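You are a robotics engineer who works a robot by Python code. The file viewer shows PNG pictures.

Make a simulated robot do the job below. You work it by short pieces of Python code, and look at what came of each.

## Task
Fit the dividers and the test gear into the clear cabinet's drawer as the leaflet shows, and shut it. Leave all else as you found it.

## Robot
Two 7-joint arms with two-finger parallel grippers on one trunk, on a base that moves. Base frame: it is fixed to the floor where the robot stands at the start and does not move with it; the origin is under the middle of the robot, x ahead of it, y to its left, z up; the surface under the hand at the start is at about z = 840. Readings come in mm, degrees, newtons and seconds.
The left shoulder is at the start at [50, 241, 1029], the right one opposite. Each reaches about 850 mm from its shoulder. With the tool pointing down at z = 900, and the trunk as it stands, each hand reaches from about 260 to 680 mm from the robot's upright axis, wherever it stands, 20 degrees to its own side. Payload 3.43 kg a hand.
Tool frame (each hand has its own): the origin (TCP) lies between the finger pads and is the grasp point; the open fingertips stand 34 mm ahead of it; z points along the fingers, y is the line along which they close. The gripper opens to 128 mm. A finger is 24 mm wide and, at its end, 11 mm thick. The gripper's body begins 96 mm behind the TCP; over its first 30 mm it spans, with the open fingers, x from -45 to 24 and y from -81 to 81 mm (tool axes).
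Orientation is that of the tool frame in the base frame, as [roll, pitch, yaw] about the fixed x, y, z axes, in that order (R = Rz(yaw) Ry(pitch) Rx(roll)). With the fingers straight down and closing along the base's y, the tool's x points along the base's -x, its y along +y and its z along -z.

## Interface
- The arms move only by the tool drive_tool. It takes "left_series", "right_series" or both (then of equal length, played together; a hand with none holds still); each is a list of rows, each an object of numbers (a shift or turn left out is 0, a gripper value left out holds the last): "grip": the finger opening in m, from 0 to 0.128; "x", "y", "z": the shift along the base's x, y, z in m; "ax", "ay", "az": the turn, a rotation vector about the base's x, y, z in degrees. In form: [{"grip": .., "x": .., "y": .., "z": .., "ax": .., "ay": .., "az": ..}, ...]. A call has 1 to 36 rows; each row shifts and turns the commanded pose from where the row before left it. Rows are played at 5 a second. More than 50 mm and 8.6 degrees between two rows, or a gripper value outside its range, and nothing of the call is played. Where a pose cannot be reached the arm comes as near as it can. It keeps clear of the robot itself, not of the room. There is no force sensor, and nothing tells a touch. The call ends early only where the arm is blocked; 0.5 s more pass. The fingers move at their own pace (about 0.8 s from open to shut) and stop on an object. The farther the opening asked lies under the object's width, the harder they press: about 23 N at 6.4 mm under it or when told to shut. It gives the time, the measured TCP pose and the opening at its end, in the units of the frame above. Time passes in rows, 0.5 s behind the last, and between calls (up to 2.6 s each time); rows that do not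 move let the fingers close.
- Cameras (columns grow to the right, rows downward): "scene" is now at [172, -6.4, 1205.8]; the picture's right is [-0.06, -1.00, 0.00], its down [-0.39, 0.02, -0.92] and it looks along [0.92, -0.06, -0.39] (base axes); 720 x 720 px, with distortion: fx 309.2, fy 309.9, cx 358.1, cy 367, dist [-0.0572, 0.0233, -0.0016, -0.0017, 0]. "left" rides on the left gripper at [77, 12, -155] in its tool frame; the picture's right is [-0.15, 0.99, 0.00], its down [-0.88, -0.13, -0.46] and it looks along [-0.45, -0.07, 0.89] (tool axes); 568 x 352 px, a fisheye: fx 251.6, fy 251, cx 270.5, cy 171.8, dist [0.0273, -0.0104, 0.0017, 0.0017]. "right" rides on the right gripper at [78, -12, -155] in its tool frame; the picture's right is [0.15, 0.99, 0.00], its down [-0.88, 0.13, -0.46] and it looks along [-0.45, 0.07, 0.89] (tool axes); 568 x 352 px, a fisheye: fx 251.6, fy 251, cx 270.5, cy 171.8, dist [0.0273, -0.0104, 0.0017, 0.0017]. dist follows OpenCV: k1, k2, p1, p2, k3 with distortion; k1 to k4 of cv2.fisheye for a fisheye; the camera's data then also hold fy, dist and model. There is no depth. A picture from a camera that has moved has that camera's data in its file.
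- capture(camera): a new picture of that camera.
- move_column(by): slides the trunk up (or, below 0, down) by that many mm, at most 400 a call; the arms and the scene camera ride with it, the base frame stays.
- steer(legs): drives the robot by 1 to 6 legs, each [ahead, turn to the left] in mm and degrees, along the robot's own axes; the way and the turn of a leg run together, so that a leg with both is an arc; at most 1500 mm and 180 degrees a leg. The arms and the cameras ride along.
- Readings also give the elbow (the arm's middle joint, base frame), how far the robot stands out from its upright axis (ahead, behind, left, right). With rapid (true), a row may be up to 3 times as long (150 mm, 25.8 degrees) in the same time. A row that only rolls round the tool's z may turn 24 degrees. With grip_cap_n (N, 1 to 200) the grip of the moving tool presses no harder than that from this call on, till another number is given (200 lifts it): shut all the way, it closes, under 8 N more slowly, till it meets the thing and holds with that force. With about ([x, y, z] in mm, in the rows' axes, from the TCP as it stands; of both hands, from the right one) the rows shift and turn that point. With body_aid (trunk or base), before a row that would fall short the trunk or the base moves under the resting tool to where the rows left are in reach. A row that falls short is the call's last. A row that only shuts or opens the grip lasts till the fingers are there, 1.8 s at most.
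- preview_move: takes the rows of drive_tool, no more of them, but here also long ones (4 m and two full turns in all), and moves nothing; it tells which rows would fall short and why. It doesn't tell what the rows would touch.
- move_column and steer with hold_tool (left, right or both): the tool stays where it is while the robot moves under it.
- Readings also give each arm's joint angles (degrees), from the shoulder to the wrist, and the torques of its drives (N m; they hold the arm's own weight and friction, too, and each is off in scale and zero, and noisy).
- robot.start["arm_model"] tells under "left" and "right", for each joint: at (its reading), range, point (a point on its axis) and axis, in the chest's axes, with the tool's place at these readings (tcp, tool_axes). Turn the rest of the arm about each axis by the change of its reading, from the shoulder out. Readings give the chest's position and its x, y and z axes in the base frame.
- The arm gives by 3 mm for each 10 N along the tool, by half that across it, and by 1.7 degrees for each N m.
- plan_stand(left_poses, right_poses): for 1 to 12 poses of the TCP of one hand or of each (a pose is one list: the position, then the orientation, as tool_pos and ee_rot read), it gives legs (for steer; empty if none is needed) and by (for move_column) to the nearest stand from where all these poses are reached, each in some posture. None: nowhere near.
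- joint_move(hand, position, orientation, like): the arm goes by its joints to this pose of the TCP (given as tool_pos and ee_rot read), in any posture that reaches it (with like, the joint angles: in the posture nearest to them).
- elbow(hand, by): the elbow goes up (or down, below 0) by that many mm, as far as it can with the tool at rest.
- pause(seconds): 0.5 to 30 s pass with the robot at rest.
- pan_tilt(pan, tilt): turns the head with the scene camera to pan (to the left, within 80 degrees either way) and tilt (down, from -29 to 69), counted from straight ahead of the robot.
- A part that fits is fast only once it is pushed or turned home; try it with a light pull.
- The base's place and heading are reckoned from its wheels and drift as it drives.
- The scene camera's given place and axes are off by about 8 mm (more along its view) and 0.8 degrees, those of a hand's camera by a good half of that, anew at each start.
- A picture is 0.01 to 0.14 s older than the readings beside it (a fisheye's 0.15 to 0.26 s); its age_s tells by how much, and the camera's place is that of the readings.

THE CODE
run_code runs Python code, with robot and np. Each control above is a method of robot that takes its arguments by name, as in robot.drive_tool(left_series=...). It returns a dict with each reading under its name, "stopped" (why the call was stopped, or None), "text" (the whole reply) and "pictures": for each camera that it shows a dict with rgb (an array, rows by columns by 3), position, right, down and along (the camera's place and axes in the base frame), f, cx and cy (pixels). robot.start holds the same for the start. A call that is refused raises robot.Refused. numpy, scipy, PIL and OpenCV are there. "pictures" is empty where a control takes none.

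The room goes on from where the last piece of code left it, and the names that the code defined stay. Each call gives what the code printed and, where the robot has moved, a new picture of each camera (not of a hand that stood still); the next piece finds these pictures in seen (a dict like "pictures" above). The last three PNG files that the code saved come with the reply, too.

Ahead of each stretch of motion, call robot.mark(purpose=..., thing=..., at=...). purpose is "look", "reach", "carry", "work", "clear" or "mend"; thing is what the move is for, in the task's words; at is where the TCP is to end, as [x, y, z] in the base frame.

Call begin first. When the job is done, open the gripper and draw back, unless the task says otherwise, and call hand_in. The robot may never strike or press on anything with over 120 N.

Request:
begin()

```text
The code runs in /workdir/runs/start0.
clock: 0.0
left_tool_pos: [458.4, 219.9, 1009.4]
left_ee_rot: [180.0, 0.0, -179.9]
left_opening: 127.9
left_joint angles: [108.6, 40.3, -76.5, 89.2, 105.2, -115.2, 54.1]
left_joint torques: [12.62, -2.25, 6.6, -1.95, -0.04, -0.07, 0.05]
left_elbow: [284.9, 427.8, 1113.4]
right_tool_pos: [408.2, -164.5, 1024.9]
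right_ee_rot: [-180.0, 0.0, 179.9]
right_opening: 128.2
right_joint angles: [110.3, 36.0, -73.3, 97.3, -68.1, 115.2, -111.3]
right_joint torques: [11.03, -1.24, 5.67, -0.89, -0.14, 0.02, 0.07]
right_elbow: [291.4, -406.6, 1125.4]
trunk travel left (down, up): [-200.0, 201.0]
robot x, y, heading: [1.2, -1.5, -0.1]
stands out: [506.0, 280.0, 496.0, 476.0]
chest position: [0.5, 1.0, 1028.7]
chest axes: [[1.0, 0.0, 0.0], [0.0, 1.0, 0.0], [0.0, 0.0, 1.0]]
head pan, tilt: [-3.6, 23.2]
at 0 s; pictures: scene, right, left
```

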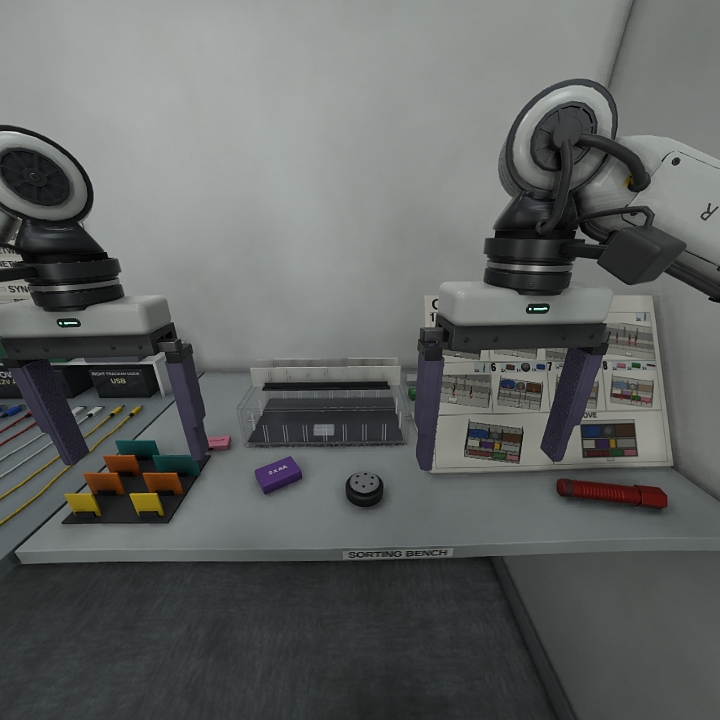

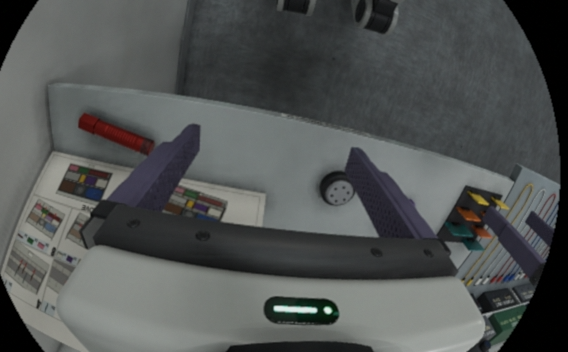

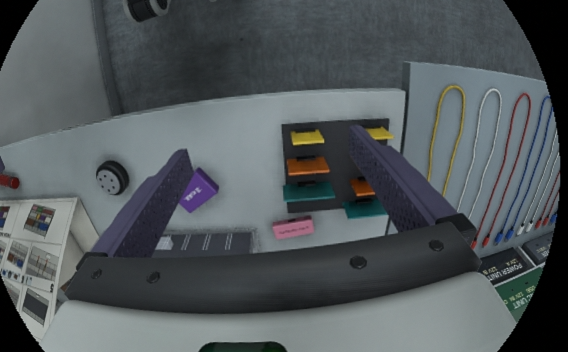

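```python
import numpy as np, cv2, json
from PIL import Image
s=robot.start
print(s.keys())
for k,v in s.items():
    if k not in('pictures','text'): print(k,v)
for c,p in s['pictures'].items():
    print(c,{k:v for k,v in p.items() if k!='rgb'})
def crop(p,x0,y0,x1,y1,sc,name):
    im=Image.fromarray(p['rgb'] if isinstance(p,dict) else p).crop((x0,y0,x1,y1))
    im=im.resize((int((x1-x0)*sc),int((y1-y0)*sc)),Image.LANCZOS); im.save(name)
crop(s['pictures']['scene'],410,280,690,490,4,'a.png')
crop(s['pictures']['scene'],40,340,440,540,3,'b.png')
```

```text
dict_keys(['stopped', 'text', 'clock', 'left_tool_pos', 'left_ee_rot', 'left_opening', 'left_joint angles', 'left_joint torques', 'left_elbow', 'right_tool_pos', 'right_ee_rot', 'right_opening', 'right_joint angles', 'right_joint torques', 'right_elbow', 'trunk travel left (down, up)', 'robot x, y, heading', 'stands out', 'chest position', 'chest axes', 'head pan, tilt', 'pictures', 'arm_model'])
stopped None
clock 0.0
left_tool_pos [458.4, 219.9, 1009.4]
left_ee_rot [180.0, 0.0, -179.9]
left_opening 127.9
left_joint angles [108.6, 40.3, -76.5, 89.2, 105.2, -115.2, 54.1]
left_joint torques [12.62, -2.25, 6.6, -1.95, -0.04, -0.07, 0.05]
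left_elbow [284.9, 427.8, 1113.4]
right_tool_pos [408.2, -164.5, 1024.9]
right_ee_rot [-180.0, 0.0, 179.9]
right_opening 128.2
right_joint angles [110.3, 36.0, -73.3, 97.3, -68.1, 115.2, -111.3]
right_joint torques [11.03, -1.24, 5.67, -0.89, -0.14, 0.02, 0.07]
right_elbow [291.4, -406.6, 1125.4]
trunk travel left (down, up) [-200.0, 201.0]
robot x, y, heading [1.2, -1.5, -0.1]
stands out [506.0, 280.0, 496.0, 476.0]
chest position [0.5, 1.0, 1028.7]
chest axes [[1.0, 0.0, 0.0], [0.0, 1.0, 0.0], [0.0, 0.0, 1.0]]
head pan, tilt [-3.6, 23.2]
arm_model {'left': {'at': [108.57, 40.33, -76.46, 89.24, 105.22, -115.17, 54.13], 'range': [[-66.0, 170.0], [-23.0, 147.0], [-147.0, 147.0], [2.0, 144.0], [-164.0, 164.0], [-115.0, 115.0], [-172.0, 172.0]], 'point': [[50.0, 176.8, 0.0], [50.0, 241.2, 0.0], [117.2, 301.3, 22.6], [284.5, 426.9, 83.7], [349.8, 369.8, 129.3], [458.2, 220.3, 216.1], [458.2, 220.3, 161.1]], 'axis': [[0.0, -1.0, 0.0], [-0.3184, 0.0, 0.9479], [-0.7227, -0.6471, -0.2428], [0.4532, -0.1785, -0.8733], [-0.5314, 0.7325, -0.4255], [-0.8096, -0.587, 0.0004], [0.0002, 0.0004, 1.0]], 'slides': [False, False, False, False, False, False, False], 'tcp': [458.1, 220.2, -19.9], 'tool_axes': [[-1.0, -0.0013, 0.0002], [-0.0013, 1.0, -0.0004], [-0.0002, -0.0004, -1.0]]}, 'right': {'at': [110.34, 36.04, -73.34, 97.3, -68.08, 115.16, -111.3], 'range': [[-66.0, 170.0], [-23.0, 147.0], [-147.0, 147.0], [2.0, 144.0], [-164.0, 164.0], [-115.0, 115.0], [-172.0, 172.0]], 'point': [[50.0, -176.7, 0.0], [50.0, -241.1, 0.0], [120.5, -295.9, 26.1], [293.6, -408.0, 96.4], [341.3, -336.8, 144.0], [408.5, -164.8, 230.8], [408.5, -164.8, 175.8]], 'axis': [[0.0, -1.0, 0.0], [0.3476, 0.0, -0.9377], [0.7582, -0.5884, 0.281], [-0.4911, -0.2318, 0.8397], [0.3291, 0.8431, 0.4253], [-0.9316, 0.3635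, 0.0001], [0.0, 0.0002, -1.0]], 'slides': [False, False, False, False, False, False, False], 'tcp': [408.5, -164.8, -5.2], 'tool_axes': [[-1.0, 0.0002, 0.0], [0.0002, 1.0, 0.0002], [0.0, 0.0002, -1.0]]}}
scene {'position': array([ 172. ,   -6.4, 1205.8]), 'right': array([-0.0623, -0.9981,  0.    ]), 'down': array([-0.3933,  0.0245, -0.9191]), 'along': array([ 0.9173, -0.0572, -0.3941]), 'f': 309.2, 'cx': 358.1, 'cy': 367.0, 'fy': 309.9, 'dist': array([-0.0572,  0.0233, -0.0016, -0.0017,  0.    ]), 'model': 'radial', 'age_s': 0.089}
right {'position': array([ 331.2, -176.3, 1179.3]), 'right': array([-0.1467,  0.9892,  0.0011]), 'down': array([0.8803, 0.1301, 0.4562]), 'along': array([ 0.4511,  0.068 , -0.8898]), 'f': 251.6, 'cx': 270.5, 'cy': 171.8, 'fy': 251.0, 'dist': array([ 0.0273, -0.0104,  0.0017,  0.0017]), 'model': 'fisheye', 'age_s': 0.251}
left {'position': array([ 380.7,  230.7, 1164.1]), 'right': array([ 0.1447,  0.9895, -0.0011]), 'down': array([ 0.881 , -0.1283,  0.4554]), 'along': array([ 0.4504, -0.0668, -0.8903]), 'f': 251.6, 'cx': 270.5, 'cy': 171.8, 'fy': 251.0, 'dist': array([ 0.0273, -0.0104,  0.0017,  0.0017]), 'model': 'fisheye', 'age_s': 0.162}
at 0 s; pictures: a.png, b.png
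```

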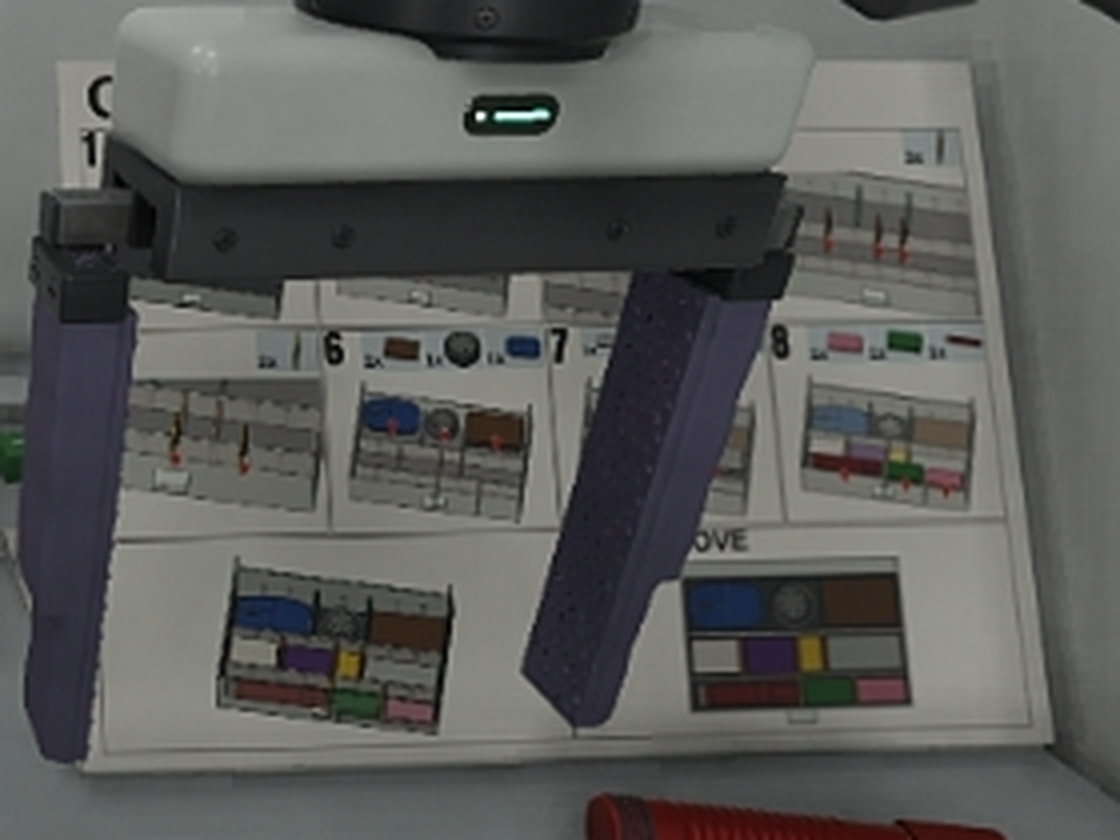

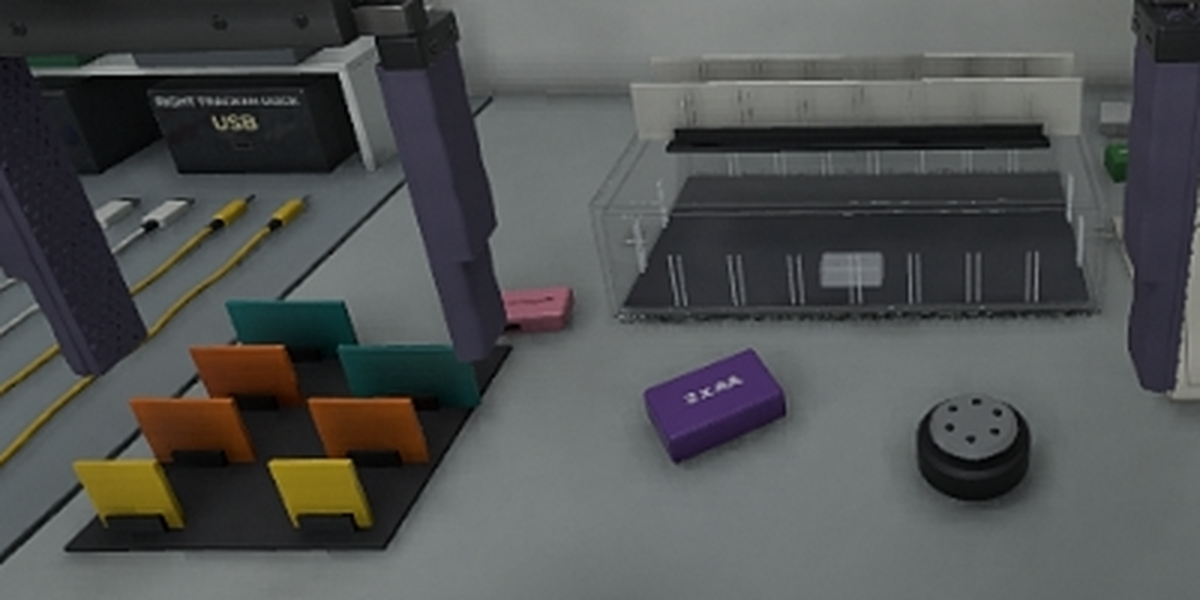

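```python
from scipy.spatial.transform import Rotation as Rot
def KD(p):
    return np.array([[p['f'],0,p['cx']],[0,p.get('fy',p['f']),p['cy']],[0,0,1.]]), np.array(p['dist'],float)
def camR(p):
    return np.array([p['right'],p['down'],p['along']],float).T
def ray(p,u,v):
    K,D=KD(p); pt=np.array([[[u,v]]],float)
    if p['model']=='fisheye': n=cv2.fisheye.undistortPoints(pt,K,D.reshape(4,1))[0,0]
    else: n=cv2.undistortPointsIter(pt,K,D,None,None,(3,100,1e-9))[0,0]
    d=camR(p)@np.array([n[0],n[1],1.]); return d/np.linalg.norm(d)
def onz(p,u,v,z):
    d=ray(p,u,v); o=np.array(p['position'],float); return o+d*(z-o[2])/d[2]
def onplane(p,u,v,p0,n):
    d=ray(p,u,v); o=np.array(p['position'],float); return o+d*np.dot(np.array(p0)-o,n)/np.dot(d,n)
def proj(p,P):
    P=np.atleast_2d(np.array(P,float)); K,D=KD(p)
    Q=(P-np.array(p['position']))@camR(p)
    if p['model']=='fisheye':
        r=np.hypot(Q[:,0],Q[:,1]); th=np.arctan2(r,Q[:,2]); thd=th*(1+D[0]*th**2+D[1]*th**4+D[2]*th**6+D[3]*th**8)
        s=thd/np.maximum(r,1e-9)
        return np.c_[K[0,0]*Q[:,0]*s+K[0,2],K[1,1]*Q[:,1]*s+K[1,2]]
    return cv2.projectPoints(Q.reshape(-1,1,3),np.zeros(3),np.zeros(3),K,D)[0][:,0]
def tri(obs):
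    A=np.zeros((3,3));b=np.zeros(3)
    for p,u,v in obs:
        d=ray(p,u,v);M=np.eye(3)-np.outer(d,d);A+=M;b+=M@np.array(p['position'])
    X=np.linalg.solve(A,b)
    return X,[float(np.linalg.norm(proj(p,X)[0]-[u,v])) for p,u,v in obs]
np.set_printoptions(precision=1,suppress=True,linewidth=160)
S0=s['pictures']['scene'];L0=s['pictures']['left'];R0=s['pictures']['right']
for n,uv in dict(cabFL=(246,446),cabFR=(406,444),purple=(279,480),wheel=(365,495),torch1=(558,494),torch2=(666,503),leafL=(430,473),leafR=(673,466),tableFL=(17,551),tableFR=(719,538),rackFL=(62,523),rackFR=(169,522),rackBR=(211,456),pink=(220,446),green=(412,397),back=(300,373)).items():
    print(n,onz(S0,*uv,840))
print(tri([(S0,364.5,481),(L0,109,179),(R0,339,191)]))
print(tri([(S0,278,470),(L0,195,193)]))
print(tri([(S0,169,522),(L0,282,123)]))
print(tri([(S0,17,551),(L0,406,88)]))
```

```text
cabFL [658.1 175.8 840. ]
cabFR [ 646.4 -127.6  840. ]
purple [565.2  98.2 840. ]
wheel [525.3 -39.2 840. ]
torch1 [ 503.1 -339.5  840. ]
torch2 [ 473.1 -492.   840. ]
leafL [ 565.6 -152.1  840. ]
leafR [ 547.  -584.9  840. ]
tableFL [456.8 409.1 840. ]
tableFR [ 416.6 -503.2  840. ]
rackFL [495.4 387.7 840. ]
rackFR [489.8 238.9 840. ]
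rackBR [631.6 231.8 840. ]
pink [660.4 225.4 840. ]
green [ 829. -180.  840.]
back [990.1 109.9 840. ]
(array([509.8, -41.4, 870.8]), [7.079196660490067, 2.5942018397722264, 4.869912154693107])
(array([550.4,  95.7, 870.4]), [2.1659989092167398, 2.1603216001472503])
(array([472.6, 229.8, 856.1]), [3.2529861585832616, 2.7011592018667545])
(array([443.2, 398.6, 854. ]), [7.900878299060577, 3.9975180269657273])
at 0 s; pictures: none, as the robot has not moved
```

```python
crop(L0,0,100,284,352,4,'a.png')
crop(R0,0,80,284,352,4,'b.png')
crop(S0,220,340,440,460,5,'c.png')
```

```text
at 0 s; pictures: a.png, b.png, c.png
```

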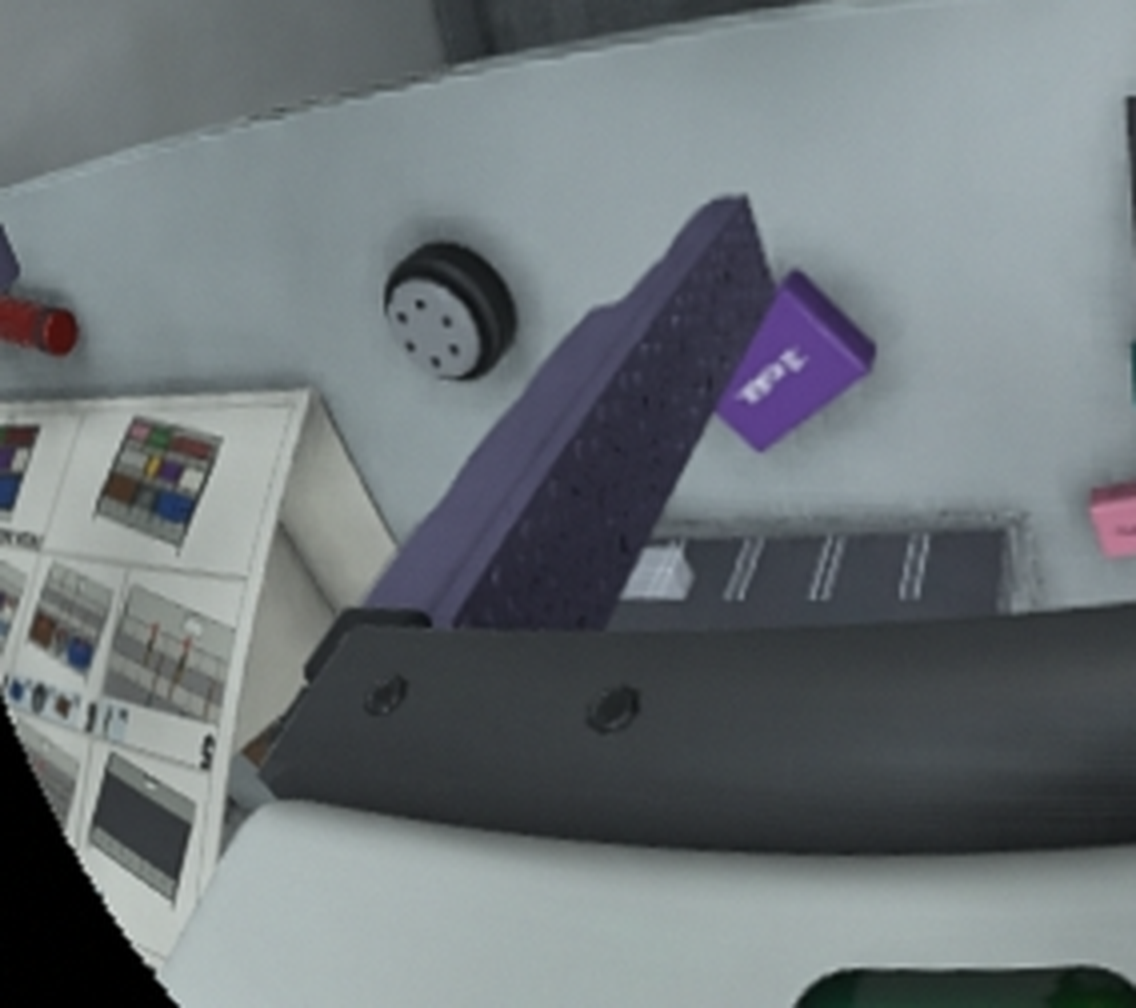

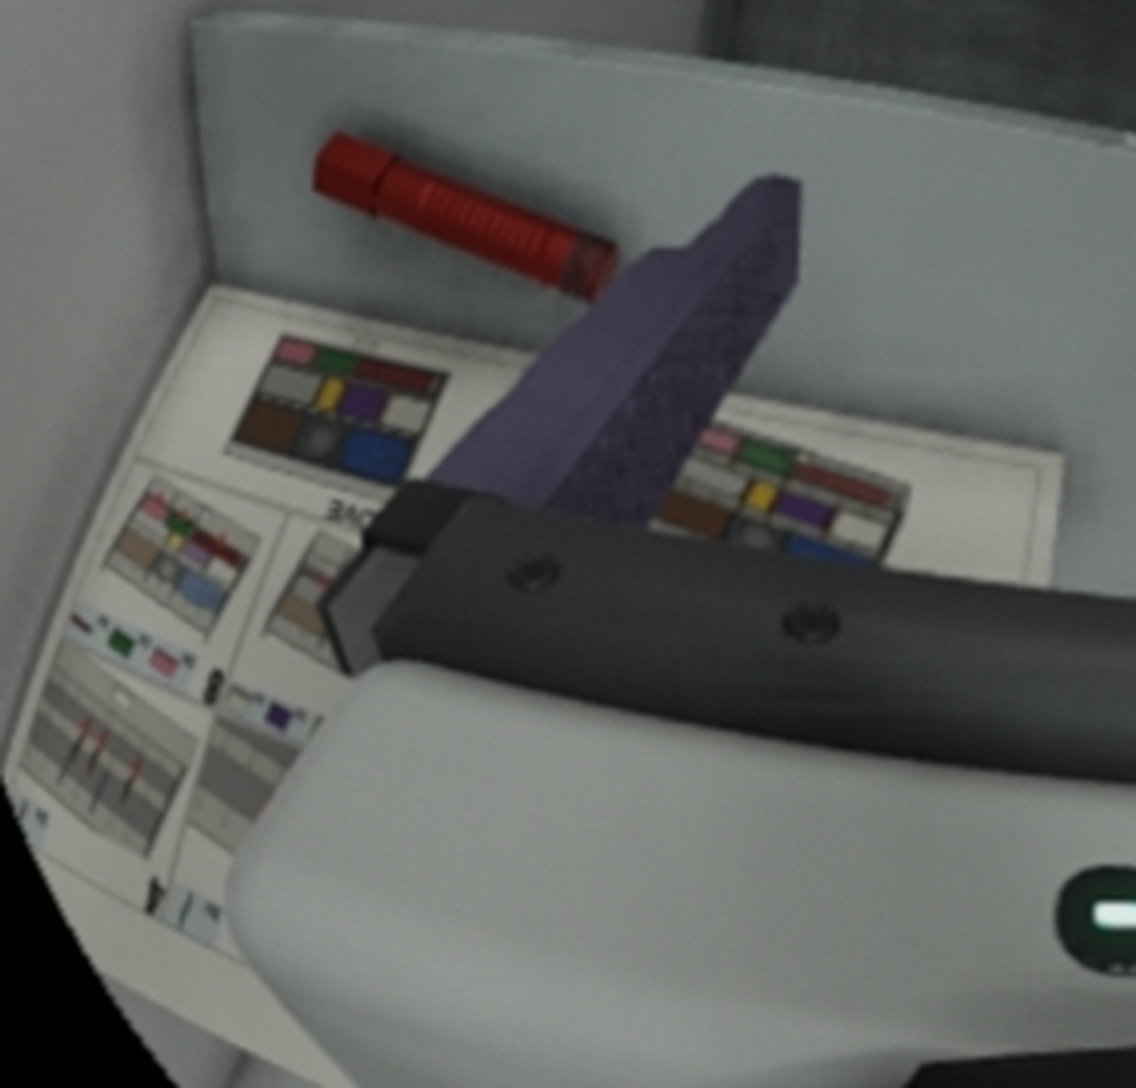

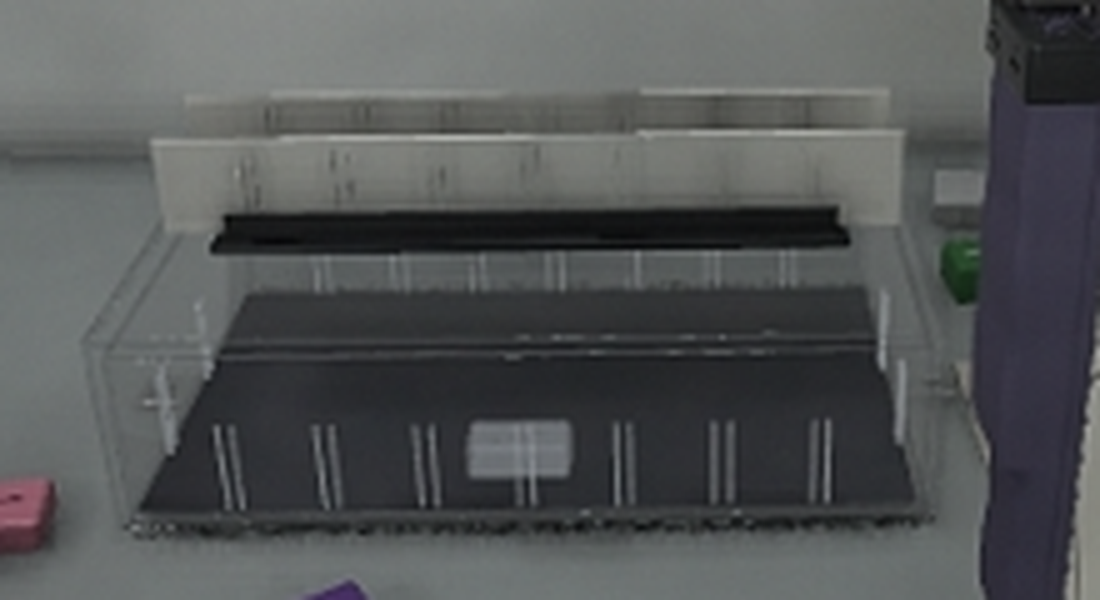

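```python
print(tri([(S0,430,473),(L0,78,198),(R0,265,194)]))
print(tri([(S0,673,466),(R0,53,152)]))
print(tri([(S0,439,416),(L0,62,244)]))
print(tri([(S0,580.5,423.5),(R0,104,201)]))
print(onz(R0,296,5,50),onz(R0,377,15,50),onz(L0,147,7,50))
print(onz(R0,48,85,845),onz(R0,180,95,845),onz(R0,178,50,0))
def Rm(rpy): return Rot.from_euler('xyz',rpy,degrees=True)
ST={'last':s}
def upd(r):
    ST['last']=r; return r
def pose(h):
    r=ST['last']; return np.array(r[h+'_tool_pos'],float),Rm(r[h+'_ee_rot'])
def down(yaw=0,pitch=0,roll=0):
    # fingers down, closing along base y; pitch>0 leans the fingertips forward (+x); roll>0 leans tips to +y ; then yaw about z
    return Rot.from_euler('z',yaw,degrees=True)*Rot.from_euler('x',roll,degrees=True)*Rot.from_euler('y',-pitch,degrees=True)*Rm([180,0,180])
print(down(0,45).as_matrix())
def seg(p0,R0_,p1,R1,v=40,w=7.5,n=None,g0=None,g1=None,ease=True):
    d=np.array(p1,float)-p0; rv=(R1*R0_.inv()).as_rotvec(degrees=True)
    k=1.35 if ease else 1
    if n is None: n=max(1,int(np.ceil(max(np.linalg.norm(d)/v,np.linalg.norm(rv)/w)*k)))
    t=np.linspace(0,1,n+1)
    if ease and n>2: t=0.35*t+0.65*(3*t**2-2*t**3)
    rows=[]
    for i in range(n):
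        f=t[i+1]-t[i]
        row=dict(x=d[0]*f/1000,y=d[1]*f/1000,z=d[2]*f/1000,ax=rv[0]*f,ay=rv[1]*f,az=rv[2]*f)
        if g1 is not None: row['grip']=(g1 if g0 is None else g0+(g1-g0)*t[i+1])/1000
        rows.append({a:float(b) for a,b in row.items()})
    return rows
p,R=pose('right')
rows=seg(p,R,[480,-370,1010],down(0,50))
r=robot.preview_move(right_series=rows);print(r['text'])
```

```text
(array([ 540.5, -149.3,  855.2]), [5.110482099639361, 0.4388632224804508, 4.619499049235657])
(array([ 492.8, -503.7,  892.6]), [1.491981414051427, 0.8523619783191316])
(array([ 585.8, -162.3,  935.3]), [2.016122411996605, 1.7689138111034])
(array([ 515.8, -353.9,  959. ]), [3.2889420141913734, 3.1013389874039845])
[104.9 -99.9  50. ] [ 59.8 262.3  50. ] [  48.6 -277.1   50. ]
[ 392.  -547.5  845. ] [ 401.4 -291.1  845. ] [ 360.6 -605.6    0. ]
[[-0.7 -0.   0.7]
 [ 0.   1.   0. ]
 [-0.7  0.  -0.7]]
every row is in reach
at 0 s; pictures: scene
```

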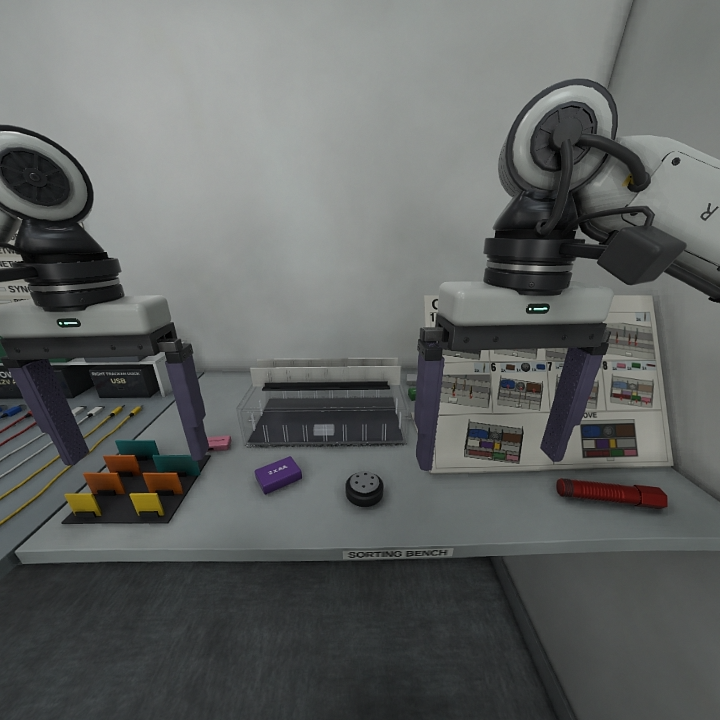

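```python
AM=s['arm_model']
def fk(h,q,chest=None):
    m=AM[h]; R=np.eye(3); t=np.zeros(3); pts=[]; axs=[]
    for i in range(7):
        a=np.array(m['axis'][i]);a=a/np.linalg.norm(a); p=np.array(m['point'][i])
        pts.append(R@p+t); axs.append(R@a)
        Ri=Rot.from_rotvec(a*np.radians(q[i]-m['at'][i])).as_matrix()
        t=R@(p-Ri@p)+t; R=R@Ri
    tcp=R@np.array(m['tcp'])+t; Rt=R@np.array(m['tool_axes']).T
    pts=np.array(pts);axs=np.array(axs)
    if chest is not None:
        c,C=chest; return C@tcp+c,C@Rt,pts@C.T+c,axs@C.T
    return tcp,Rt,pts,axs
def chest_now():
    r=ST['last']; return np.array(r['chest position'],float),np.array(r['chest axes'],float).T
def ik(h,q,P,R,chest,it=60):
    q=np.array(q,float); rng=np.array(AM[h]['range'])
    for k in range(it):
        t,Rt,pts,axs=fk(h,q,chest)
        e=np.r_[(np.array(P)-t)/300,Rot.from_matrix(R.as_matrix()@Rt.T).as_rotvec()]
        if np.linalg.norm(e)<1e-4: break
        J=np.r_[np.cross(axs,t-pts).T/300,axs.T]
        free=np.ones(7,bool)
        for _ in range(3):
            Jf=J*free; dq=Jf.T@np.linalg.solve(Jf@Jf.T+1e-4*np.eye(6),e)
            dq=np.degrees(dq); m=np.abs(dq).max()
            if m>10:dq*=10/m
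            bad=((q+dq<rng[:,0])|(q+dq>rng[:,1]))&free
            if not bad.any():break
            free&=~bad
        q=np.clip(q+dq,rng[:,0],rng[:,1])
    return q,np.linalg.norm(e[:3])*300,np.degrees(np.linalg.norm(e[3:]))
def simpath(h,wps,chest=None,q=None,verbose=True):
    if chest is None: chest=chest_now()
    if q is None: q=np.array(ST['last'][h+'_joint angles'],float)
    p,Rt,_,_=fk(h,q,chest);R=Rot.from_matrix(Rt)
    for P1,R1 in wps:
        P1=np.array(P1,float); rv=(R1*R.inv()).as_rotvec(); ymin=1e9
        for f in np.linspace(0,1,13)[1:]:
            q,ep,er=ik(h,q,p+(P1-p)*f,Rot.from_rotvec(rv*f)*R,chest)
            el=fk(h,q,chest)[2][3]; ymin=min(ymin,el[1])
        p,R=P1,R1
        if verbose: print(P1,'q',q,'elbow',el,'ymin %.0f err %.1f %.1f'%(ymin,ep,er))
    return q
c,C=chest_now()
for h in('left','right'):
    t,Rt,pts,axs=fk(h,s[h+'_joint angles'],(c,C));print(t,np.linalg.norm(pts[3]-pts[1]),np.linalg.norm(pts[5]-pts[3]),np.linalg.norm(pts[5]-pts[1]))
for tgt in [([480,-330,1010],down(0,50)),([520,-300,1030],down(-20,50)),([520,-330,1040],down(-25,50))]:
    simpath('right',[tgt])
    simpath('right',[tgt],chest=(c+[0,0,150],C))
```

```text
[ 458.7  221.3 1008.9] 310.61299035481534 300.6409988052045 462.484897699842
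[ 408.9 -163.7 1023.4] 310.62763867748845 300.6852341022062 433.14267702397837
[ 480. -330. 1010.] q [ 100.    80.2  -70.6  129.6 -108.    78.8 -130. ] elbow [ 119.6 -542.4 1047.6] ymin -542 err 0.0 0.0
[ 480. -330. 1010.] q [  81.4   85.9  -85.2  136.2 -136.5   59.1 -116.4] elbow [  92.4 -547.9 1174. ] ymin -548 err 0.0 0.0
[ 520. -300. 1030.] q [ 108.7   58.2  -80.3  120.8 -118.2   98.  -104.7] elbow [ 220.  -493.1 1089.8] ymin -493 err 0.0 0.0
[ 520. -300. 1030.] q [  91.4   62.3  -91.   128.8 -139.3   87.2  -92.1] elbow [ 212.2 -505.3 1182.4] ymin -505 err 0.0 0.0
[ 520. -330. 1040.] q [ 110.2   59.7  -80.7  118.4 -118.5  100.1 -105.1] elbow [ 212.2 -497.8 1091.5] ymin -498 err 0.0 0.0
[ 520. -330. 1040.] q [  92.9   64.5  -90.6  127.4 -137.7   88.9  -92. ] elbow [ 201.6 -511.4 1186.2] ymin -511 err 0.0 0.0
at 0 s; pictures: none, as the robot has not moved
```

```python
for uv in [(176,90),(178,60),(182,30),(187,3)]: print('R0',onz(R0,*uv,0))
for uv in [(490,562),(520,630),(553,716)]: print('S0',onz(S0,*uv,0))
for uv in [(112,115),(103,60),(97,25)]: print('L0',onz(L0,*uv,0))
crop(S0,440,440,720,720,3,'a.png')
crop(R0,100,0,420,130,3,'b.png')
for uv in [(100,88),(200,99),(300,116),(400,141),(480,165),(513,177)]: print('R0 edge',onz(R0,*uv,845))
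for uv in [(10,144),(100,119),(200,100),(300,91),(403,88)]: print('L0 edge',onz(L0,*uv,845))
for uv in [(17,551),(200,550),(400,546),(600,541),(719,538)]: print('S0 edge',onz(S0,*uv,845))
```

```text
R0 [ 555.4 -603.2    0. ]
R0 [ 408.6 -601.7    0. ]
R0 [ 264.4 -594.8    0. ]
R0 [ 133.9 -585.8    0. ]
S0 [ 943.6 -591.9    0. ]
S0 [ 706.2 -586.9    0. ]
S0 [ 514.5 -567.2    0. ]
L0 [ 509.5 -645.1    0. ]
L0 [ 212.3 -608.1    0. ]
L0 [  19.7 -601.2    0. ]
R0 edge [ 397.3 -426.3  845. ]
R0 edge [ 404.4 -261.9  845. ]
R0 edge [ 410.  -123.5  845. ]
R0 edge [419.1  37.7 845. ]
R0 edge [428.3 239.7 845. ]
R0 edge [435.8 376.  845. ]
L0 edge [ 401.7 -312.2  845. ]
L0 edge [416.6 -34.3 845. ]
L0 edge [425.  131.3 845. ]
L0 edge [433.9 260.2 845. ]
L0 edge [441.3 403.4 845. ]
S0 edge [452.9 403.4 845. ]
S0 edge [441.1 175.8 845. ]
S0 edge [432.6 -76.3 845. ]
S0 edge [ 418.1 -338.   845. ]
S0 edge [ 413.2 -496.4  845. ]
at 0 s; pictures: a.png, b.png
```

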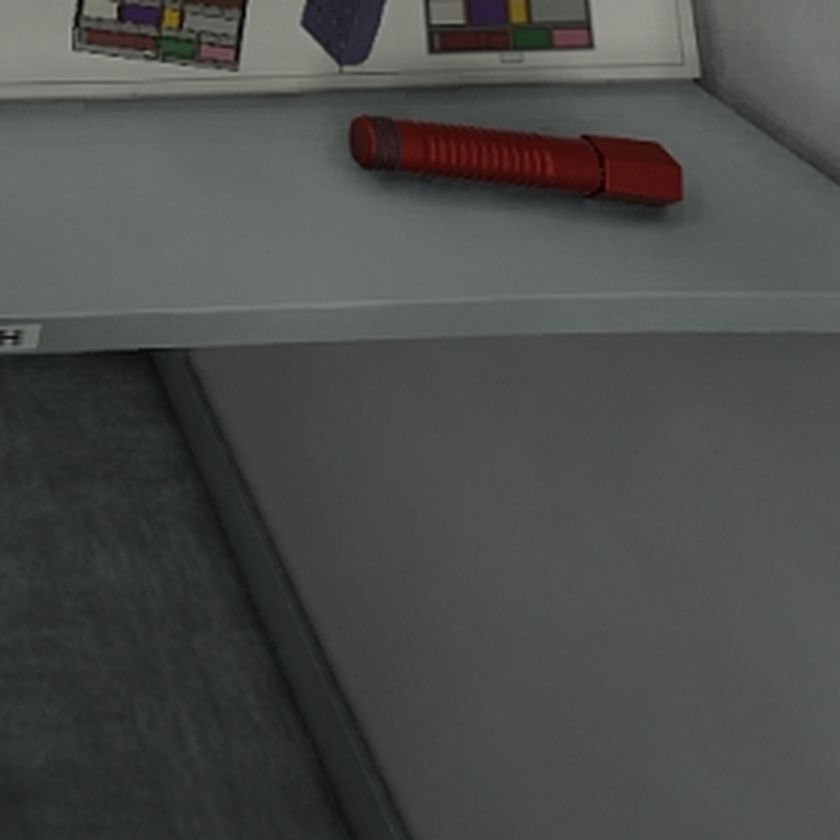

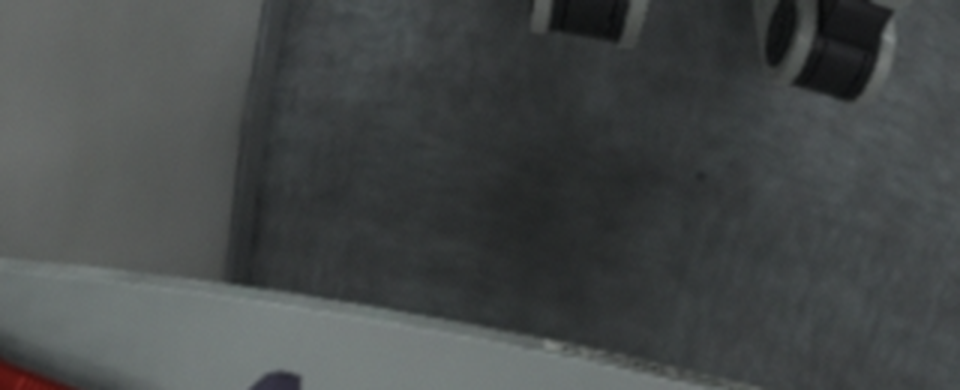

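```python
from scipy.spatial.transform import Slerp
GR={'left':128.,'right':128.}
def plan(h,wps,v=42,w=7.5,blend=40,start=None,n=None,vend=0.35):
    """wps: list of (pos, Rot or None, grip or None). Smooth rows through the waypoints (corners rounded)."""
    p0,R0_=pose(h) if start is None else start
    P=[np.array(p0,float)];Rs=[R0_];G=[GR[h]]
    for wp in wps:
        P.append(np.array(wp[0],float));Rs.append(wp[1] if len(wp)>1 and wp[1] is not None else Rs[-1]);G.append(wp[2] if len(wp)>2 and wp[2] is not None else G[-1])
    # cost-length of each segment in rows
    Ls=[max(np.linalg.norm(P[i+1]-P[i])/v,np.degrees((Rs[i+1]*Rs[i].inv()).magnitude())/w,1e-3) for i in range(len(P)-1)]
    S=np.r_[0,np.cumsum(Ls)]; P=np.array(P); sl=Slerp(S,Rot.concatenate(Rs))
    def lin(x): return np.array([np.interp(x,S,P[:,k]) for k in range(3)])
    def at(x):
        for i in range(1,len(S)-1):
            d0=np.linalg.norm(P[i]-P[i-1]);d1=np.linalg.norm(P[i+1]-P[i])
            b=blend[i-1] if isinstance(blend,(list,tuple)) else blend
            a0=min(0.45,b/max(d0,1e-6))*Ls[i-1];a1=min(0.45,b/max(d1,1e-6))*Ls[i]
            if a0+a1>0 and S[i]-a0<x<S[i]+a1:
                t=(x-(S[i]-a0))/(a0+a1); A=lin(S[i]-a0);B=lin(S[i]+a1)
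                return (1-t)**2*A+2*t*(1-t)*P[i]+t*t*B
        return lin(x)
    nn=n or max(1,int(np.ceil(S[-1]+ (1.2 if S[-1]>1 else 0))))
    while True:
        wts=np.ones(nn)
        if nn>=3: wts[0]=0.5;wts[-1]=vend
        if nn>=6: wts[-2]=0.75
        xs=np.clip(np.r_[0,np.cumsum(wts)]/wts.sum()*S[-1],0,S[-1])
        pts=np.array([at(x) for x in xs]); rr=sl(xs); gs=np.interp(xs,S,G)
        rows=[];ok=True
        for i in range(nn):
            d=(pts[i+1]-pts[i]);rv=(rr[i+1]*rr[i].inv()).as_rotvec(degrees=True)
            if np.linalg.norm(d)>49 or np.linalg.norm(rv)>8.4: ok=False
            row=dict(x=d[0]/1000,y=d[1]/1000,z=d[2]/1000,ax=rv[0],ay=rv[1],az=rv[2])
            if abs(G[-1]-G[0])>1e-6 or max(G)-min(G)>1e-6: row['grip']=gs[i+1]/1000
            rows.append({a:float(b) for a,b in row.items()})
        if ok: break
        nn+=1
    return rows,G[-1]
def rep(r,hs=('left','right')):
    if r.get('stopped'): print('STOPPED',r['stopped']); print(r['text'])
    for h in hs:
        print(h,'pos',r[h+'_tool_pos'],'rot',r[h+'_ee_rot'],'open',r[h+'_opening'],'elbow',r[h+'_elbow'],'q',r[h+'_joint angles'])
    print('t',r['clock'],'chest',r['chest position'],'out',r['stands out'])
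def play(h,rows,**kw):
    r=None
    for i in range(0,len(rows),36):
        r=upd(robot.drive_tool(**{h+'_series':rows[i:i+36]},**kw))
        if r.get('stopped'): break
    return r
def go(h,wps,quiet=False,kw={},**k):
    rows,g=plan(h,wps,**k); r=play(h,rows,**kw); GR[h]=g
    if not quiet or r.get('stopped'): rep(r,(h,)); print('  err',np.array(r[h+'_tool_pos'])-np.array(wps[-1][0]),len(rows),'rows')
    return r
def prev(h,wps,**k):
    rows,g=plan(h,wps,**k); r=robot.preview_move(**{h+'_series':rows[:36]}); print(len(rows),r['text'])
def cap(c):
    r=robot.capture(camera=c); return r['pictures'][c]
simpath('right',[([495,-42,965],down(0,0))])
robot.mark(purpose='reach',thing='wheel (test gear) that lies in the way of the drawer',at=[495,-42,965])
r=go('right',[([495,-42,965],down(0,0),90)])
print(r['text'])
S1=cap('scene');R1=cap('right')
crop(S1,415,285,685,485,4.5,'a.png')
```

```text
[495. -42. 965.] q [ 105.2   12.4  -80.4   72.3  -79.3  106.5 -117.3] elbow [ 345.9 -287.5 1112.3] ymin -398 err 0.0 0.0
right pos [494.7, -41.9, 963.1] rot [-179.9, -0.1, -179.9] open 90.3 elbow [337.0, -292.2, 1142.1] q [111.5, 12.5, -90.9, 71.9, -71.0, 100.2, -119.1]
t 1.6 chest [0.5, 1.1, 1028.9] out [542.0, 280.0, 496.0, 350.0]
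  err [-0.3  0.1 -1.9] 6 rows
clock: 1.6
left_tool_pos: [458.4, 220.0, 1009.4]
left_ee_rot: [180.0, 0.0, -179.9]
left_opening: 127.9
left_joint angles: [108.6, 40.3, -76.5, 89.3, 105.2, -115.1, 54.1]
left_joint torques: [12.62, -2.02, 6.65, -2.18, 0.0, 0.0, 0.01]
left_elbow: [283.8, 424.2, 1116.0]
right_tool_pos: [494.7, -41.9, 963.1]
right_ee_rot: [-179.9, -0.1, -179.9]
right_opening: 90.3
right_joint angles: [111.5, 12.5, -90.9, 71.9, -71.0, 100.2, -119.1]
right_joint torques: [13.27, 1.39, 5.94, -0.85, -0.25, -0.06, 0.13]
right_elbow: [337.0, -292.2, 1142.1]
right joints allow a turn about the tool's z of: [310.0, -50.0]
trunk travel left (down, up): [-200.0, 201.0]
robot x, y, heading: [1.2, -1.5, -0.1]
stands out: [542.0, 280.0, 496.0, 350.0]
chest position: [0.5, 1.1, 1028.9]
chest axes: [[1.0, 0.0, 0.0], [0.0, 1.0, -0.0002], [0.0, 0.0002, 1.0]]
head pan, tilt: [-3.6, 23.2]
at 2 s; pictures: scene, right, a.png
```

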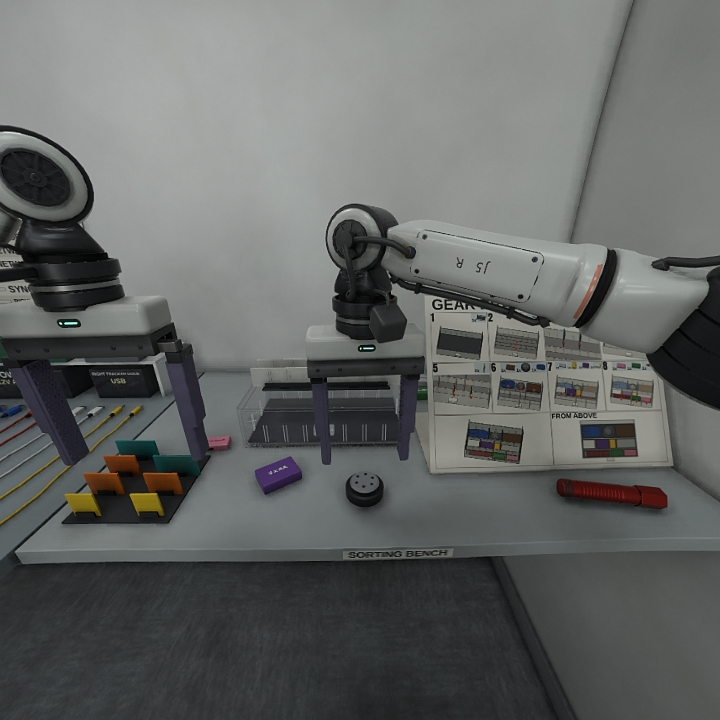

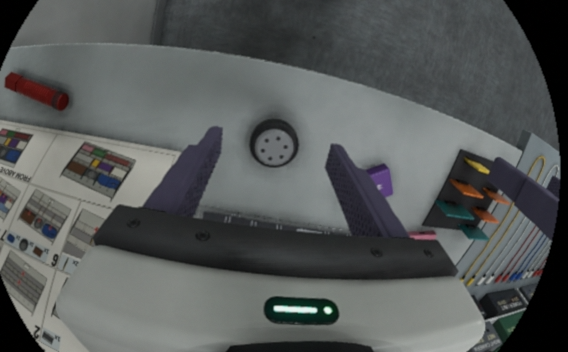

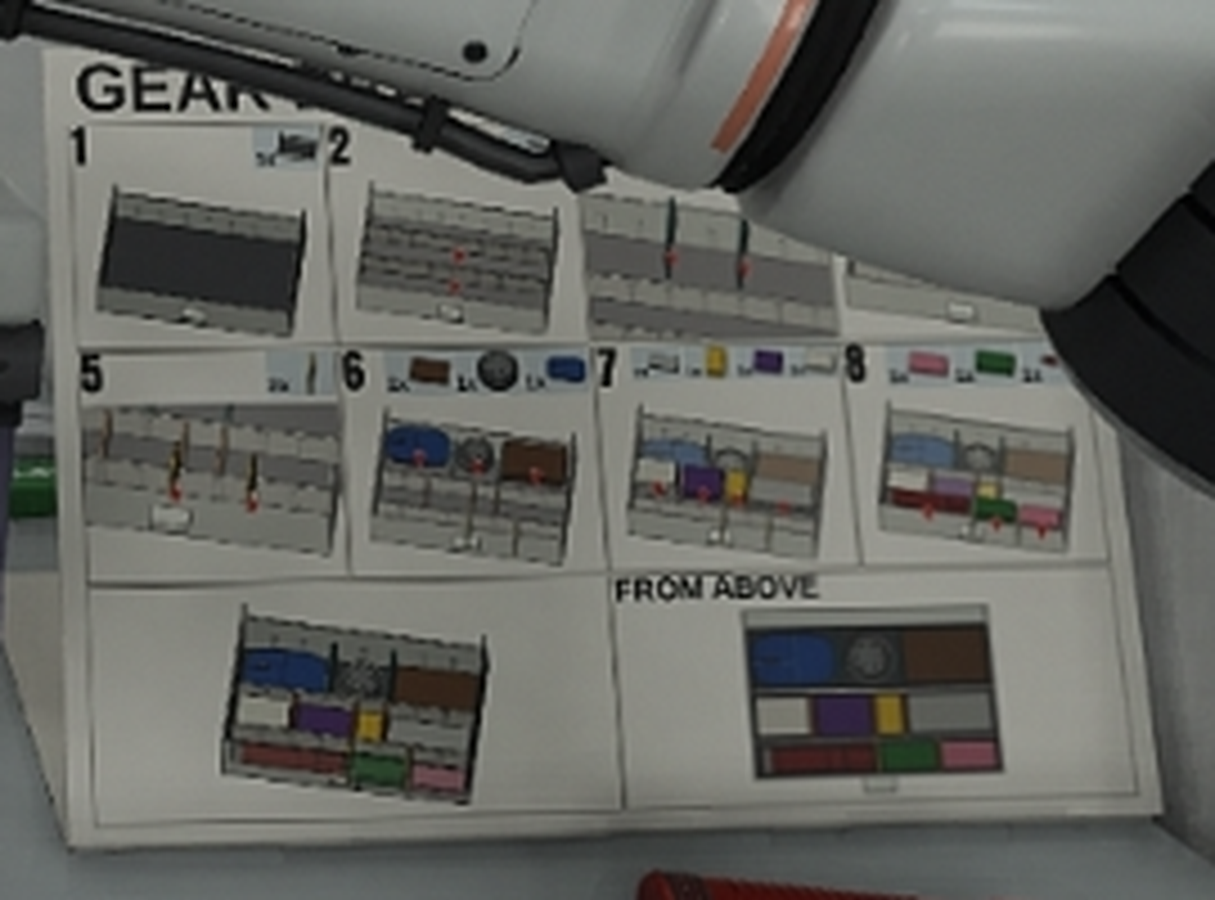

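```python
from PIL import ImageDraw, ImageFont
def capt(c,n=1):
    ims=[]
    for i in range(n):
        r=robot.capture(camera=c); p=dict(r['pictures'][c]); ims.append(p['rgb'].astype(float))
    p['rgb']=np.clip(np.mean(ims,0)+0.5,0,255).astype(np.uint8)
    p['cam']=c
    if c!='scene':
        p['tp']=np.array(r[c+'_tool_pos'],float);p['tR']=Rm(r[c+'_ee_rot']).as_matrix();p['open']=r[c+'_opening']
    p['r']={k:v for k,v in r.items() if k not in('pictures','text')}
    return p
def tag(p,c,r):
    p=dict(p);p['cam']=c
    if c!='scene':
        p['tp']=np.array(r[c+'_tool_pos'],float);p['tR']=Rm(r[c+'_ee_rot']).as_matrix();p['open']=r[c+'_opening']
    return p
L0=tag(L0,'left',s);R0=tag(R0,'right',s);S0=tag(S0,'scene',s)
R1=capt('right',4);S1=capt('scene',4);L1=capt('left',4)
def zoom(p,x0,y0,x1,y1,sc,name,pts=None,lines=None,gam=1.0,step=10):
    a=p['rgb']
    M=np.array([[sc,0,-x0*sc],[0,sc,-y0*sc]],float)
    im=cv2.warpAffine(a,M,(int((x1-x0)*sc),int((y1-y0)*sc)),flags=cv2.INTER_CUBIC)
    if gam!=1: im=(255*(im/255.)**gam).astype(np.uint8)
    im=Image.fromarray(im);d=ImageDraw.Draw(im)
    for x in range(int(np.ceil(x0/step))*step,int(x1),step):
        d.line([((x-x0)*sc,0),((x-x0)*sc,8)],fill=(255,255,0));d.text(((x-x0)*sc+2,8),str(x),fill=(255,255,0))
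    for y in range(int(np.ceil(y0/step))*step,int(y1),step):
        d.line([(0,(y-y0)*sc),(8,(y-y0)*sc)],fill=(255,255,0));d.text((10,(y-y0)*sc-5),str(y),fill=(255,255,0))
    if pts is not None:
        for u,v in proj(p,pts):
            X,Y=(u-x0)*sc,(v-y0)*sc; d.ellipse([X-2,Y-2,X+2,Y+2],outline=(0,255,0))
    if lines is not None:
        for ln in lines:
            col=(0,255,0)
            if isinstance(ln,tuple): ln,col=ln
            ln=np.array(ln,float); pp=np.concatenate([np.linspace(ln[i],ln[i+1],8) for i in range(len(ln)-1)])
            uv=proj(p,pp); d.line([((u-x0)*sc,(v-y0)*sc) for u,v in uv],fill=col,width=1)
    if name: im.save(name)
    return im
def T(p,X): return np.atleast_2d(X)@p['tR'].T+p['tp']
def fingerlines(p):
    o=p['open']/2;L=[]
    for sg in(-1,1):
        L.append(T(p,[[12,sg*o,-40],[12,sg*o,34],[-12,sg*o,34],[-12,sg*o,-40]]))
        L.append(T(p,[[12,sg*o,34],[12,sg*(o+11),34],[12,sg*(o+11),10]]))
    return L
for p in (R0,R1,L0,L1): print(p['tR'].T@(p['position']-p['tp']),(p['tR'].T@camR(p)*1000).T.ravel())
zoom(R1,170,100,390,220,5,'a.png',lines=fingerlines(R1),gam=0.7)
zoom(L1,130,100,410,220,4,'b.png',lines=fingerlines(L1),gam=0.7)
zoom(R0,130,100,410,220,4,'c.png',lines=fingerlines(R0),gam=0.7)
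```

```text
Traceback (most recent call last):
  File "code8", line 19, in <module>
    R1=capt('right',4);S1=capt('scene',4);L1=capt('left',4)
  File "code8", line 10, in capt
    p['tp']=np.array(r[c+'_tool_pos'],float);p['tR']=Rm(r[c+'_ee_rot']).as_matrix();p['open']=r[c+'_opening']
                     ~^^^^^^^^^^^^^^^
KeyError: 'right_tool_pos'
at 2 s; pictures: none, as the robot has not moved
```

```python
r=robot.capture(camera='right');print(r.keys(),r['text'])
def capt(c,n=1):
    ims=[]
    for i in range(n):
        r=robot.capture(camera=c); p=dict(r['pictures'][c]); ims.append(p['rgb'].astype(float))
    p['rgb']=np.clip(np.mean(ims,0)+0.5,0,255).astype(np.uint8)
    p=tag(p,c,ST['last']); p['r']={k:v for k,v in ST['last'].items() if k not in('pictures','text')}
    return p
R1=capt('right',4);S1=capt('scene',4);L1=capt('left',4)
def zoom(p,x0,y0,x1,y1,sc,name,pts=None,lines=None,gam=1.0,step=10):
    a=p['rgb']
    M=np.array([[sc,0,-x0*sc],[0,sc,-y0*sc]],float)
    im=cv2.warpAffine(a,M,(int((x1-x0)*sc),int((y1-y0)*sc)),flags=cv2.INTER_CUBIC)
    if gam!=1: im=(255*(im/255.)**gam).astype(np.uint8)
    im=Image.fromarray(im);d=ImageDraw.Draw(im)
    for x in range(int(np.ceil(x0/step))*step,int(x1),step):
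        d.line([((x-x0)*sc,0),((x-x0)*sc,8)],fill=(255,255,0));d.text(((x-x0)*sc+2,8),str(x),fill=(255,255,0))
    for y in range(int(np.ceil(y0/step))*step,int(y1),step):
        d.line([(0,(y-y0)*sc),(8,(y-y0)*sc)],fill=(255,255,0));d.text((10,(y-y0)*sc-5),str(y),fill=(255,255,0))
    if pts is not None:
        for u,v in proj(p,pts):
            X,Y=(u-x0)*sc,(v-y0)*sc; d.ellipse([X-2,Y-2,X+2,Y+2],outline=(0,255,0))
    if lines is not None:
        for ln in lines:
            col=(0,255,0)
            if isinstance(ln,tuple): ln,col=ln
            ln=np.array(ln,float); pp=np.concatenate([np.linspace(ln[i],ln[i+1],8) for i in range(len(ln)-1)])
            uv=proj(p,pp); d.line([((u-x0)*sc,(v-y0)*sc) for u,v in uv],fill=col,width=1)
    if name: im.save(name)
    return im
def T(p,X): return np.atleast_2d(X)@p['tR'].T+p['tp']
def fingerlines(p):
    o=p['open']/2;L=[]
    for sg in(-1,1):
        L.append(T(p,[[12,sg*o,-40],[12,sg*o,34],[-12,sg*o,34],[-12,sg*o,-40]]))
        L.append(T(p,[[12,sg*o,34],[12,sg*(o+11),34],[12,sg*(o+11),10]]))
    return L
for p in (R0,R1,L0,L1): print(p['tR'].T@(p['position']-p['tp']),(p['tR'].T@camR(p)*1000).T.ravel())
zoom(R1,170,100,390,220,5,'a.png',lines=fingerlines(R1),gam=0.7)
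zoom(L1,130,100,410,220,4,'b.png',lines=fingerlines(L1),gam=0.7)
zoom(R0,130,100,410,220,4,'c.png',lines=fingerlines(R0),gam=0.7)
```

```text
dict_keys(['stopped', 'text', 'taken', 'pictures']) taken
[  77.   -11.9 -154.4] [ 148.4  988.9   -1.1 -880.1  131.6 -456.2 -451.    68.8  889.8]
[  77.7  -11.3 -156.8] [ 143.   989.7   -0.5 -881.3  127.1 -455.  -450.2   65.5  890.5]
[  77.7   10.9 -154.7] [-146.4  989.2    1.1 -880.8 -129.8 -455.4 -450.3  -67.6  890.3]
[  77.7   10.7 -154.7] [-146.6  989.2    0.5 -880.7 -130.2 -455.5 -450.5  -67.3  890.2]
at 2 s; pictures: a.png, b.png, c.png
```

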